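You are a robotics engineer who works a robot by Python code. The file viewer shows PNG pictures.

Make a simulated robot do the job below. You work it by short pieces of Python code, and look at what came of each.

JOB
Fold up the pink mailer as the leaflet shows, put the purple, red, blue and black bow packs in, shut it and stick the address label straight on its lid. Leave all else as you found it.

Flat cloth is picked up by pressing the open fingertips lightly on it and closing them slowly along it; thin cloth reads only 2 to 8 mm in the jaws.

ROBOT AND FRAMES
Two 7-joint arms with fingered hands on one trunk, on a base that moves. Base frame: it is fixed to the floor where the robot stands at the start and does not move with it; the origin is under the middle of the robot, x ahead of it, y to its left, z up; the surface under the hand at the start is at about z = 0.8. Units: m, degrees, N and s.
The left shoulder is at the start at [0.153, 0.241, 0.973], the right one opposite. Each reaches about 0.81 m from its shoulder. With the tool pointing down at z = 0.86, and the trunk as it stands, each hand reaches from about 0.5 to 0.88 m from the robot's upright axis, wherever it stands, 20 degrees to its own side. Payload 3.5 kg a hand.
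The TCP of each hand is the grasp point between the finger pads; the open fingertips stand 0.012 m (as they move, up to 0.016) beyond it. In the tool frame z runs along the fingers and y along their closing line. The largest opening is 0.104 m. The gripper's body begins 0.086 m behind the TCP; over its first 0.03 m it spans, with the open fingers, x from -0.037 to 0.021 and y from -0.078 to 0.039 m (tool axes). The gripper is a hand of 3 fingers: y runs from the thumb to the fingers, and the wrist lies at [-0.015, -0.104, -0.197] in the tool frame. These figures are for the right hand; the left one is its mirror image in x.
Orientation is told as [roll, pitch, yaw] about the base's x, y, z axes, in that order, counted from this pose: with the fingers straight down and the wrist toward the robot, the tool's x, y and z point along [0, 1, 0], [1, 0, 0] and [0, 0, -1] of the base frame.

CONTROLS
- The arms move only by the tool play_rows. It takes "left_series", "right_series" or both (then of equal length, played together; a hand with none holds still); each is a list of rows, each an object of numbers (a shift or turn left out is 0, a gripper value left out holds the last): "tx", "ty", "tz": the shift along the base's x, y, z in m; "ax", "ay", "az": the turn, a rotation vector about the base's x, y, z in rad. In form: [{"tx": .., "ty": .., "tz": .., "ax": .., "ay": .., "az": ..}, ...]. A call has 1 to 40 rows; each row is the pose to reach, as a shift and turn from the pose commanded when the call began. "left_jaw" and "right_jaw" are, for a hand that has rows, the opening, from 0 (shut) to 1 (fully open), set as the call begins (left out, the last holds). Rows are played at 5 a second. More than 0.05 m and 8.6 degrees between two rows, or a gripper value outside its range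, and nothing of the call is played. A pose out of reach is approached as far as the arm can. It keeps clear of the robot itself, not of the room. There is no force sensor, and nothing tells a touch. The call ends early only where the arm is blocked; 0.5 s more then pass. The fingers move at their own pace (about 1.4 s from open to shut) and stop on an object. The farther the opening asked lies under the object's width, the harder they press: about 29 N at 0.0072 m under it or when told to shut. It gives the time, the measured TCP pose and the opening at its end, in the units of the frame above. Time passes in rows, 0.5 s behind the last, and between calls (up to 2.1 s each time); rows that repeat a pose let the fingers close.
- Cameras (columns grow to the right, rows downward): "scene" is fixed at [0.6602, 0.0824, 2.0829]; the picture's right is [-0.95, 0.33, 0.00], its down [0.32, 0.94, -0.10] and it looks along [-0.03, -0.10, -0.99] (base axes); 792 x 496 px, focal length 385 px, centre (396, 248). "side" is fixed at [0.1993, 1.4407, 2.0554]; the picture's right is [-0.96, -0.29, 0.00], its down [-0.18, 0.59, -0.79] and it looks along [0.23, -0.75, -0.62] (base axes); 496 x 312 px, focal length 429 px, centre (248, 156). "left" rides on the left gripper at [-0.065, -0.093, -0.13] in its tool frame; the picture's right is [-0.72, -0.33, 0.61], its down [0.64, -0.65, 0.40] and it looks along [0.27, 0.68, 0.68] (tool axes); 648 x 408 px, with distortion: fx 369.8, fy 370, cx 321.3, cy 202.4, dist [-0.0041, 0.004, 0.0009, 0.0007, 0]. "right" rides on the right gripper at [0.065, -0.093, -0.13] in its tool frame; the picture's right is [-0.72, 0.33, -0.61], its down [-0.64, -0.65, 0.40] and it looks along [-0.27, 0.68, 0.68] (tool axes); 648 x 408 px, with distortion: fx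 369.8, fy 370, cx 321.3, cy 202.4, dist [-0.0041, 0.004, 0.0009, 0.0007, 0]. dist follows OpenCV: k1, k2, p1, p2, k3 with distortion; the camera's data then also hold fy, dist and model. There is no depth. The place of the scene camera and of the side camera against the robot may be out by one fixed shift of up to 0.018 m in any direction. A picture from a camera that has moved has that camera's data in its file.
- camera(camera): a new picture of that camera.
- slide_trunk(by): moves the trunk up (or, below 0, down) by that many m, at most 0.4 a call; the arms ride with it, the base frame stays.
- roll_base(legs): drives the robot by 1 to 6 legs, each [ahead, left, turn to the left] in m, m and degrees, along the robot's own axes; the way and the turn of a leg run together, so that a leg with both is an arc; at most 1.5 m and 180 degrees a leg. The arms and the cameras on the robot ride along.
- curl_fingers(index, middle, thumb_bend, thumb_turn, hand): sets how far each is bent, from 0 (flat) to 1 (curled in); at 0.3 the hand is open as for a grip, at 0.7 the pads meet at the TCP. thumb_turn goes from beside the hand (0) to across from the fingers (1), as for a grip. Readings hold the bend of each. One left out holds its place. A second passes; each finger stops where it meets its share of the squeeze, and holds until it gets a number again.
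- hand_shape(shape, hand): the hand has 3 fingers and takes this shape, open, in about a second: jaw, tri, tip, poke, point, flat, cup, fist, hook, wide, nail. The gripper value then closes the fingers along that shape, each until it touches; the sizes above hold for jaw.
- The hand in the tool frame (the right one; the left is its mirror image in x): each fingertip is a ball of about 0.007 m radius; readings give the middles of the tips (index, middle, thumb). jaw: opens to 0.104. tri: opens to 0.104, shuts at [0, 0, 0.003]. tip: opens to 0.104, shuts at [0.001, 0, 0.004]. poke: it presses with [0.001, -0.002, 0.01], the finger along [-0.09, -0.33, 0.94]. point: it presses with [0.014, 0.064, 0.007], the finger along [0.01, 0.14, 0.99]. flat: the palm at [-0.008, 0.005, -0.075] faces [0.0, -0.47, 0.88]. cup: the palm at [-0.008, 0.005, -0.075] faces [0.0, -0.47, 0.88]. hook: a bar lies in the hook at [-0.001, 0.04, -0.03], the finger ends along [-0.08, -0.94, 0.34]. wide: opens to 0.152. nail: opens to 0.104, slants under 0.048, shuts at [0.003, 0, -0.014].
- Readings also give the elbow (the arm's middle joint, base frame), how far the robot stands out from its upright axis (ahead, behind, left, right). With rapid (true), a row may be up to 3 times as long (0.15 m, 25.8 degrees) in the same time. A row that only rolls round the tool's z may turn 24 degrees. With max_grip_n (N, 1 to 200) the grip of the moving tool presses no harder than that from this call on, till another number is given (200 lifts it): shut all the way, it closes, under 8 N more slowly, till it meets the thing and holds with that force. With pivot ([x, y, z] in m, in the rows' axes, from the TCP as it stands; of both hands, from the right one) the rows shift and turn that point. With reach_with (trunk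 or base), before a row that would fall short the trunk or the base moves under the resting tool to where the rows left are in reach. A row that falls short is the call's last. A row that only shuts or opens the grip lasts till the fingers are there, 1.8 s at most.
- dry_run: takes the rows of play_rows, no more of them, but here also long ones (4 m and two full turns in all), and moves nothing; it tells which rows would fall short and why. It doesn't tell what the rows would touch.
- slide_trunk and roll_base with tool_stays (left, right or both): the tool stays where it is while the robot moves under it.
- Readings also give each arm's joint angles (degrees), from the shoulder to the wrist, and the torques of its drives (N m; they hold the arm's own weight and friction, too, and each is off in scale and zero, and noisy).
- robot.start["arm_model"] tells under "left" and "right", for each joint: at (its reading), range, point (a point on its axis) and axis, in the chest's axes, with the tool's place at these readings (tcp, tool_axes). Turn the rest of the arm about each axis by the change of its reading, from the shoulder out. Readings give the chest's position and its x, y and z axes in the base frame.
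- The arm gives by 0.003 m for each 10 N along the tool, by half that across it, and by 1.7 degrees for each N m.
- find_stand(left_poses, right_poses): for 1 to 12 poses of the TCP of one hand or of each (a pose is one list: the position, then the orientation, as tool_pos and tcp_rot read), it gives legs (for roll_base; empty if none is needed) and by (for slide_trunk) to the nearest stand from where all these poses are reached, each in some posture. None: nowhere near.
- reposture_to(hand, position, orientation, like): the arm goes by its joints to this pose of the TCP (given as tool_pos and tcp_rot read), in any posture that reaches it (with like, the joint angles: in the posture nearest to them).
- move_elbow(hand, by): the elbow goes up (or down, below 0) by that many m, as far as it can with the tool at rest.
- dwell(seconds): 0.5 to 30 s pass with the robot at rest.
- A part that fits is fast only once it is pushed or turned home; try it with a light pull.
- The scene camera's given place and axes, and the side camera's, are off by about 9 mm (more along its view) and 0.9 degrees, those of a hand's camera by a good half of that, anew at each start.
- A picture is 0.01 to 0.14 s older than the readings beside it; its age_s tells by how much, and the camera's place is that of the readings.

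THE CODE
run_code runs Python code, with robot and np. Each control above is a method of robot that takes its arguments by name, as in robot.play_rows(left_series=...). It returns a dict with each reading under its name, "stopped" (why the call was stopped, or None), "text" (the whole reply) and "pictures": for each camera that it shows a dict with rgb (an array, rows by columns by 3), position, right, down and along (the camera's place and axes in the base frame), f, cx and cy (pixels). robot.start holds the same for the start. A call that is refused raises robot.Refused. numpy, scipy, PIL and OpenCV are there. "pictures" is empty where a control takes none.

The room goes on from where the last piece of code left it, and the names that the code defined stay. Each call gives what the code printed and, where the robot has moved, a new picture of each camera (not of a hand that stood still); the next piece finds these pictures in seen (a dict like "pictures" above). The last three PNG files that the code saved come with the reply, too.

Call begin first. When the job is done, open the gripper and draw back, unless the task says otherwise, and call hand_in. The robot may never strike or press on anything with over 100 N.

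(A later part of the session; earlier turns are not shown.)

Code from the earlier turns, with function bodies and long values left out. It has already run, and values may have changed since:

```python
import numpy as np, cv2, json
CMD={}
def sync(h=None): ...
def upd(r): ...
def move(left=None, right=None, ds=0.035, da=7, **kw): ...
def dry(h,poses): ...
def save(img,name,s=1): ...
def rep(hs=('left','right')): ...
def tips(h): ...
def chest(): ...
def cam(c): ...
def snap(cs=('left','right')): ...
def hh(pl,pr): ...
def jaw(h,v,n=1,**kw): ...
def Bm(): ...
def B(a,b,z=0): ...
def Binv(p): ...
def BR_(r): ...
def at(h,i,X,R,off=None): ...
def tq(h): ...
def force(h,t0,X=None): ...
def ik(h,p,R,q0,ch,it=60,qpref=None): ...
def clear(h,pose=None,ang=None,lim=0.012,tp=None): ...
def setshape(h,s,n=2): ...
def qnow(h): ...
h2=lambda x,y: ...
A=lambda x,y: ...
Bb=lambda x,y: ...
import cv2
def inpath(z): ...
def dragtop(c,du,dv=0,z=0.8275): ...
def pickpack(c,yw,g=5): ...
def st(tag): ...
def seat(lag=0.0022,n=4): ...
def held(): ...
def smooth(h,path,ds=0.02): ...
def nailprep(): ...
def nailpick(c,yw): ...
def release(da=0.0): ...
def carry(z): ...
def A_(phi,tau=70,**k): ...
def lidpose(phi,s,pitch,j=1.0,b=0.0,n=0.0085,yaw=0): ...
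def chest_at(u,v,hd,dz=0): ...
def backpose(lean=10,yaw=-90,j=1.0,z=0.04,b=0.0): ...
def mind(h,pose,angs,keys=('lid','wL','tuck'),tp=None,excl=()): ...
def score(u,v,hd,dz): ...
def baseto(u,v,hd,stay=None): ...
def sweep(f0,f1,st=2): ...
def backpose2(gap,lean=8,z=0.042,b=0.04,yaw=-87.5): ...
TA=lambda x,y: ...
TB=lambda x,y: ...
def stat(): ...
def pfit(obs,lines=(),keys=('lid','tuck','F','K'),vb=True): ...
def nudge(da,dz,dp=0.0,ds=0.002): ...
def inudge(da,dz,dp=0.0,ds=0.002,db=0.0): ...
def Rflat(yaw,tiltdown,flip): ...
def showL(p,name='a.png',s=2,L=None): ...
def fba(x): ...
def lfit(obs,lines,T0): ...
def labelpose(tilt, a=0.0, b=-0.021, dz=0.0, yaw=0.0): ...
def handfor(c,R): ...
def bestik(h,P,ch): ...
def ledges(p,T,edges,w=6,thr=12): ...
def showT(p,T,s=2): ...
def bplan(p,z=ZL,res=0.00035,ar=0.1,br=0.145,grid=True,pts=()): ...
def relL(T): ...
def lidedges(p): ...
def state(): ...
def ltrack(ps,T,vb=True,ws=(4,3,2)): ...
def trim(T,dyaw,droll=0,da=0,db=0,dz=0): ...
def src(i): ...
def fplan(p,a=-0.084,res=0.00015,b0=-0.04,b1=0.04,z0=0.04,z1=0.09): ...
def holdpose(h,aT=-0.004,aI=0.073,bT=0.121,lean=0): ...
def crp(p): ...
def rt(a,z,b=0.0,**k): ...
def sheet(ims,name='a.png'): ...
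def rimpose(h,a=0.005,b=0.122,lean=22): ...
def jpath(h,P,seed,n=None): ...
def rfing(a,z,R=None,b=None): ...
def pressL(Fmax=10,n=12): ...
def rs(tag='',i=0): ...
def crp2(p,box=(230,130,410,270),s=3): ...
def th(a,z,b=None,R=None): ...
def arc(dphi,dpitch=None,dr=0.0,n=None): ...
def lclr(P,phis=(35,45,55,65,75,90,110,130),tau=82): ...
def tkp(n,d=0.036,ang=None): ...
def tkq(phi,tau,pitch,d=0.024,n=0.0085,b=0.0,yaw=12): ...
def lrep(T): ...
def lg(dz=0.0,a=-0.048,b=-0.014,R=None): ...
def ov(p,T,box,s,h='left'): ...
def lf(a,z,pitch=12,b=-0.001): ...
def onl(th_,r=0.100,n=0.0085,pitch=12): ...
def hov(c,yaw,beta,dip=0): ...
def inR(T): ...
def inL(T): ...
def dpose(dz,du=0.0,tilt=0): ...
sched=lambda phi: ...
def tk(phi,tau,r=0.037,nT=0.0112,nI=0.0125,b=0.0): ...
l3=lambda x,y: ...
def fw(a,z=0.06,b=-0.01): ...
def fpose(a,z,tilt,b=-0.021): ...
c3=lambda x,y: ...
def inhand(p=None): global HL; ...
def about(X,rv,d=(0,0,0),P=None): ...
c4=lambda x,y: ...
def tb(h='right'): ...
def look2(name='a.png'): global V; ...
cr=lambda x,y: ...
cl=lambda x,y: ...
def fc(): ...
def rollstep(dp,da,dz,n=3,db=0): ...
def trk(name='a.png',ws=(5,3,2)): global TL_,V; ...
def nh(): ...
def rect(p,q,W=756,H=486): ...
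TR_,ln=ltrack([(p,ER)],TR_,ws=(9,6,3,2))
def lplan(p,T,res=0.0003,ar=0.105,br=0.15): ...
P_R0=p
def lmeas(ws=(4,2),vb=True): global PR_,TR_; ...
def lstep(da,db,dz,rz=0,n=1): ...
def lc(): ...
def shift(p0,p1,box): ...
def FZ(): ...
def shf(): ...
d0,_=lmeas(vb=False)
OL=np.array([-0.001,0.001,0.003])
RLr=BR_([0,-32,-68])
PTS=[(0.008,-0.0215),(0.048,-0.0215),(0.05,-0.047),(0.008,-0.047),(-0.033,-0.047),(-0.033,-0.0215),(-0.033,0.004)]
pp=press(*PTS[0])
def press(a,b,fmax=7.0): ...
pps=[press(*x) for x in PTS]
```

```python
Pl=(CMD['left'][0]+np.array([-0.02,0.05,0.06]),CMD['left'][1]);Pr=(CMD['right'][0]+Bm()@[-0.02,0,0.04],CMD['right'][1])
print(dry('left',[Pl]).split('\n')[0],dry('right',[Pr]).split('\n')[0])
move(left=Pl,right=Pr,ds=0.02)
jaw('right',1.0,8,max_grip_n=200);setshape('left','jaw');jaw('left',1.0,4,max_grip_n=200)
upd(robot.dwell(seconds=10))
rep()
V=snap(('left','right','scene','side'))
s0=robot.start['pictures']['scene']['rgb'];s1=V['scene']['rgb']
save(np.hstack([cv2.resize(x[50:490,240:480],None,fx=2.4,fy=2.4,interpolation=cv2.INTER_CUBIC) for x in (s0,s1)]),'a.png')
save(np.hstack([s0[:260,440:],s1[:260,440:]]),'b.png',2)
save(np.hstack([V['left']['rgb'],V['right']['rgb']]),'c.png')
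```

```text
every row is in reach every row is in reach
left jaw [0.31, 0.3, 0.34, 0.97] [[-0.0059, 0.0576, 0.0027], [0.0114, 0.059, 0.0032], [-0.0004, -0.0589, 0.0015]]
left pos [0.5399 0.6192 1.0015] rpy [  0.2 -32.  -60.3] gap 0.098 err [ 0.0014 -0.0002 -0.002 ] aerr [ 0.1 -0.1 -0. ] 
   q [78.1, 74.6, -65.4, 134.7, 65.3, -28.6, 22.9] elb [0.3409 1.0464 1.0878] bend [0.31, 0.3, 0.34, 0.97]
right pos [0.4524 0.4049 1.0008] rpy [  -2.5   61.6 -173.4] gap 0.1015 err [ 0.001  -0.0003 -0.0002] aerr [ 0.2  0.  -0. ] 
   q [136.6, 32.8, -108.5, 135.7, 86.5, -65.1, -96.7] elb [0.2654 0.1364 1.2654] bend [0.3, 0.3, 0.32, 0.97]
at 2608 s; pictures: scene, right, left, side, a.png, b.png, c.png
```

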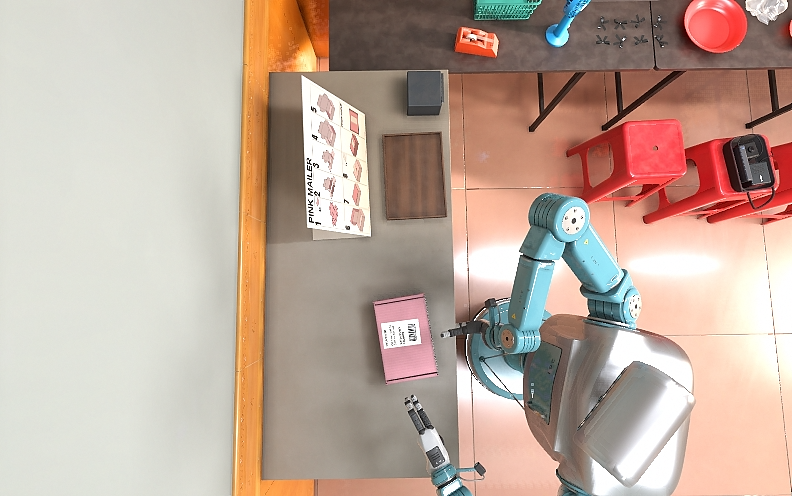

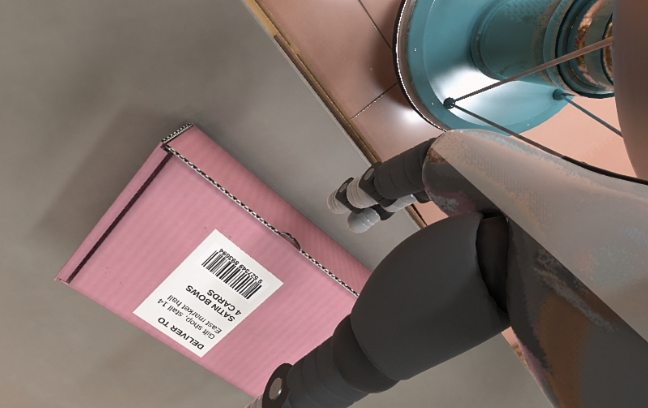

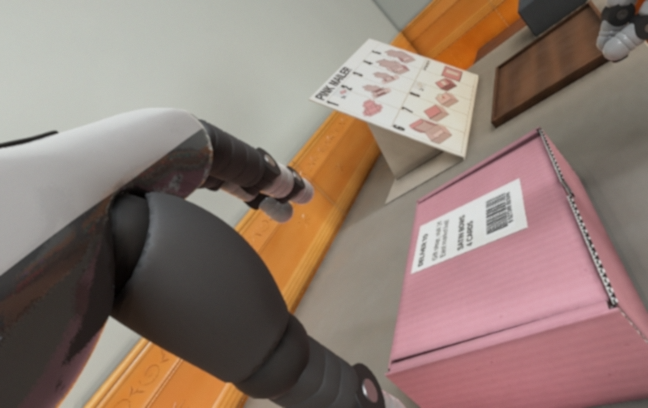

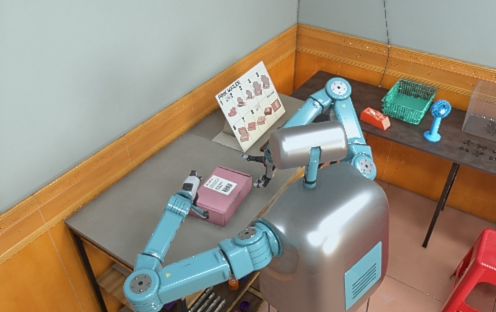

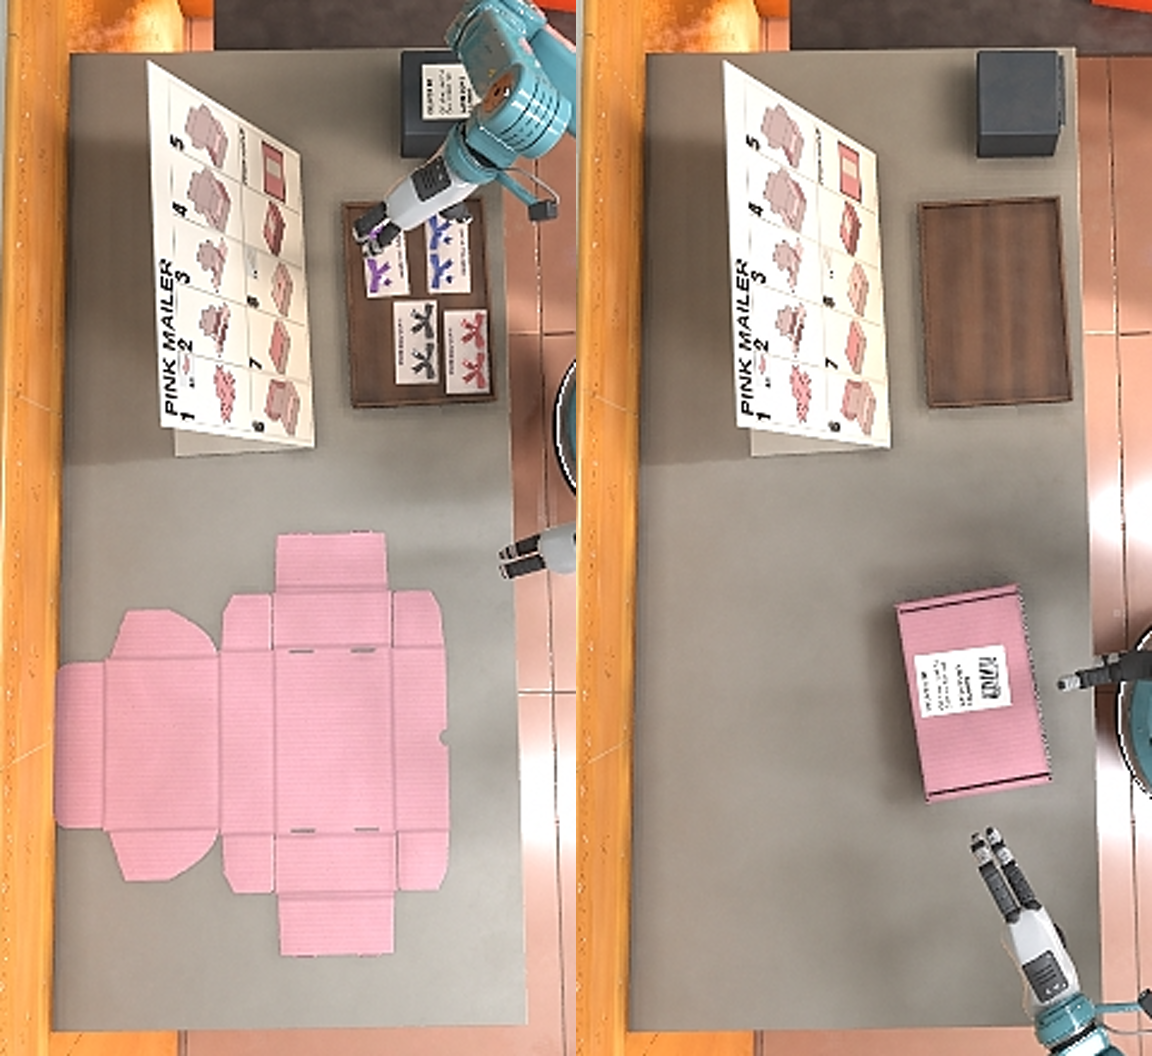

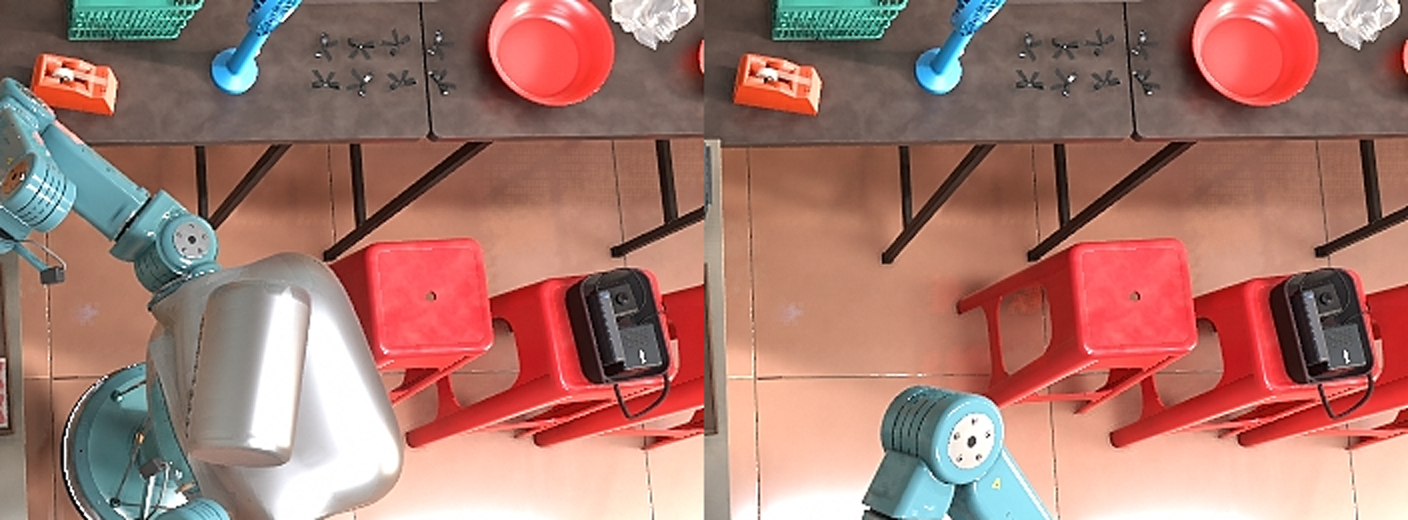

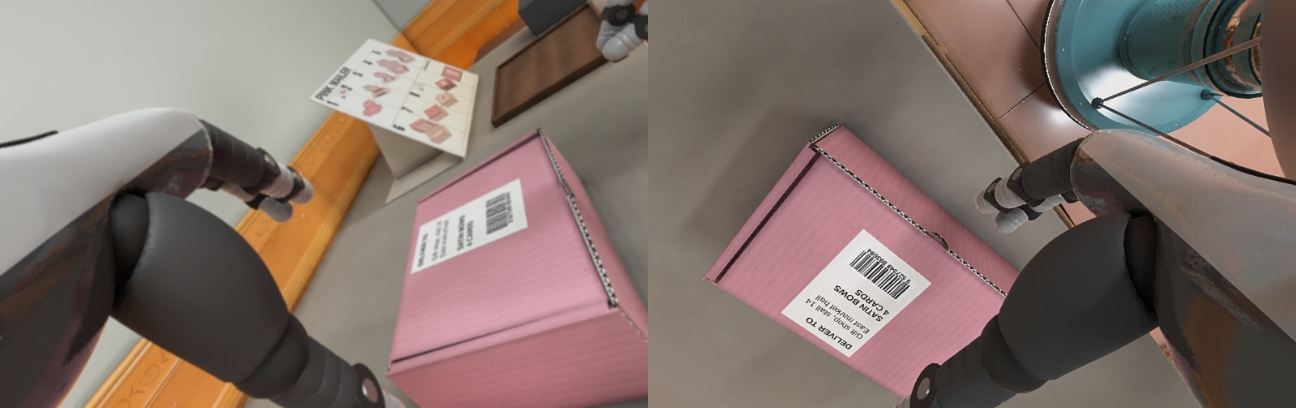

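```python
p=V['right']
EA=[('nr','fr',0.05,0.95),('fr','fl',0.05,0.95),('fl','nl',0.05,0.95),('nr','nl',0.05,0.95)]
T,e=lfit([(p,'nr',(216,229)),(p,'fr',(133,313)),(p,'fl',(201,357)),(p,'nl',(283,282))],[],TR_)
T,ln=ltrack([(p,EA)],T);relL(T)
im=lplan(p,T);save(im,'a.png')
g=cv2.GaussianBlur(im.astype(np.float32),(0,0),1);pk=g[...,0]-g[...,1]
xs=np.arange(380,790,10);yb=[100+np.argmax(np.diff(pk[100:150,x])) for x in xs];k=np.polyfit(xs,yb,1);print('back edge angle',np.degrees(-k[0]).round(2),'margin mm',((160.5-np.polyval(k,500))*0.3).round(1))
ys=np.arange(150,610,10);xr=[790+np.argmin(np.diff(g[y,790:850,0])) for y in ys];k=np.polyfit(ys,xr,1);print('side edge angle',np.degrees(k[0]).round(2))
r=upd(robot.roll_base(legs=[[-0.12,0,0]]));sync();print(r['stopped'],r['robot x, y, heading'])
upd(robot.dwell(seconds=5))
V=snap(('left','right','scene','side'))
save(np.hstack([V['left']['rgb'],V['right']['rgb']]),'c.png')
```

```text
label n 56 rms 0.06
label yaw/tilt/roll vs box [-0.7  -1.64  0.02] {'fl': array([0.0659, 0.0148, 0.0782]), 'fr': array([ 0.065 , -0.0607,  0.0782]), 'nr': array([-0.0487, -0.0594,  0.075 ]), 'nl': array([-0.0478,  0.0162,  0.075 ])}
back edge angle 2.27 margin mm 9.8
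side edge angle 2.12
None [0.1108, 0.596, -30.8]
at 2615 s; pictures: scene, right, left, side, a.png, c.png
```

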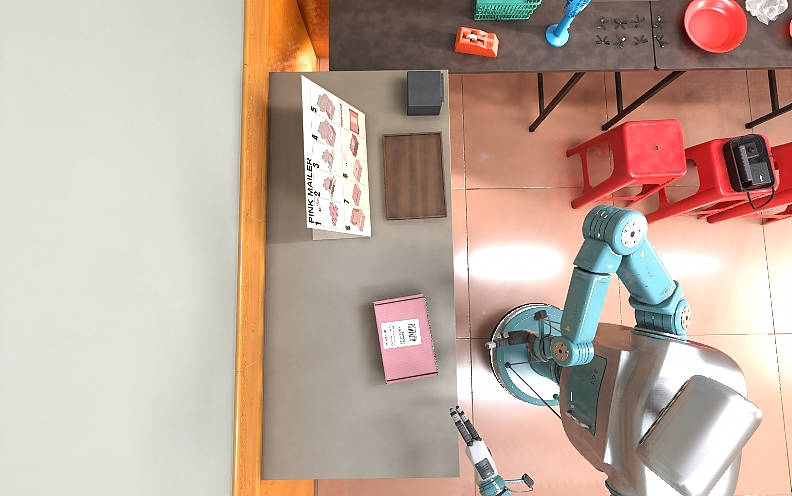

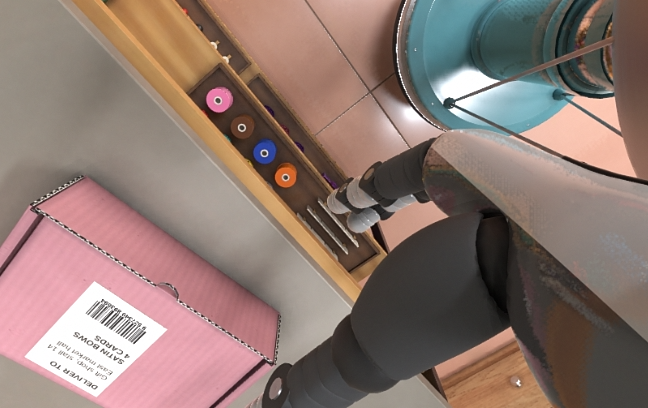

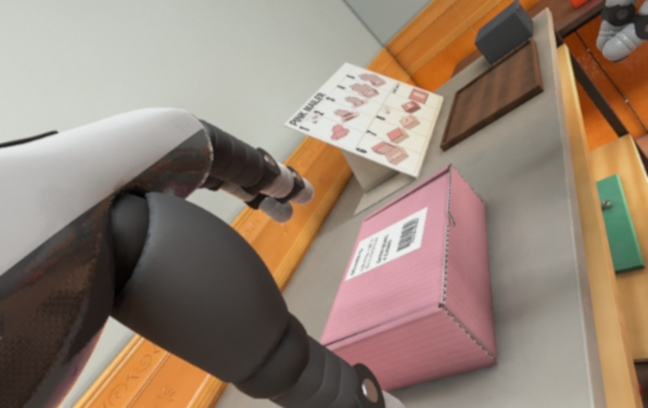

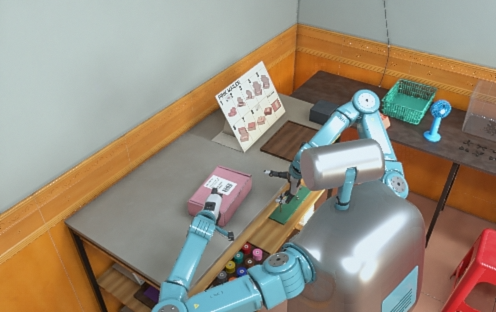

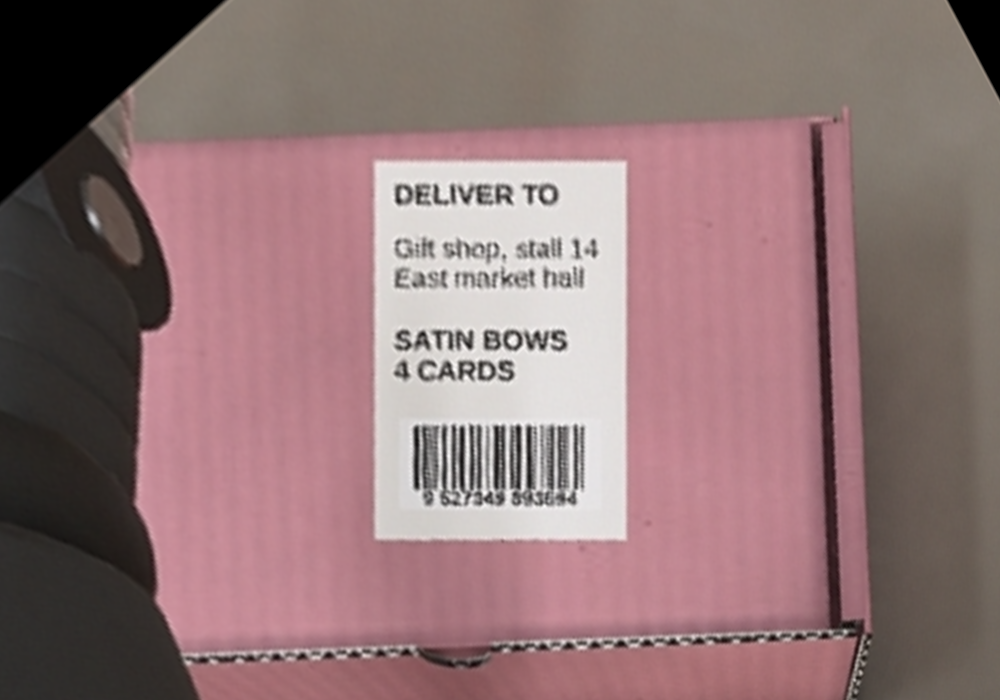

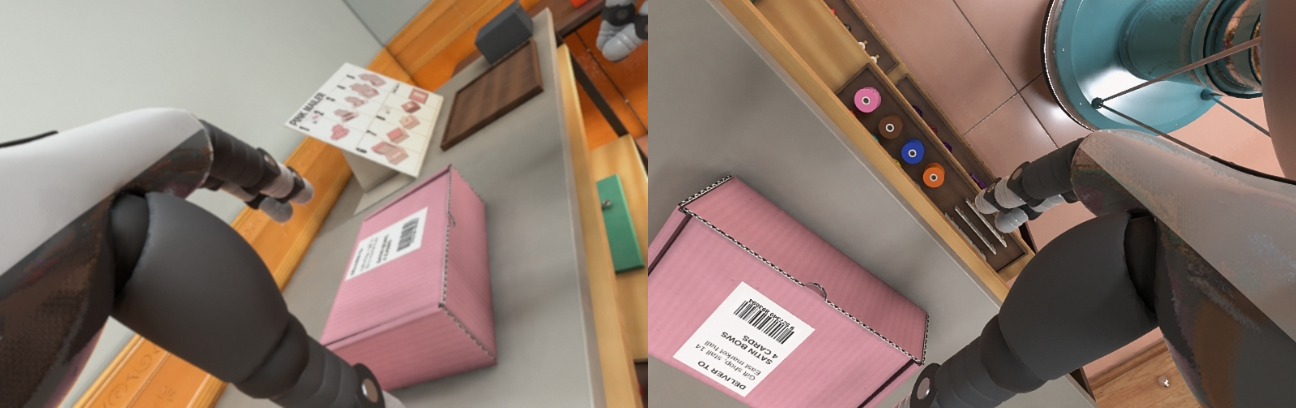

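Request:
hand_in()

```text
Handed in.
```

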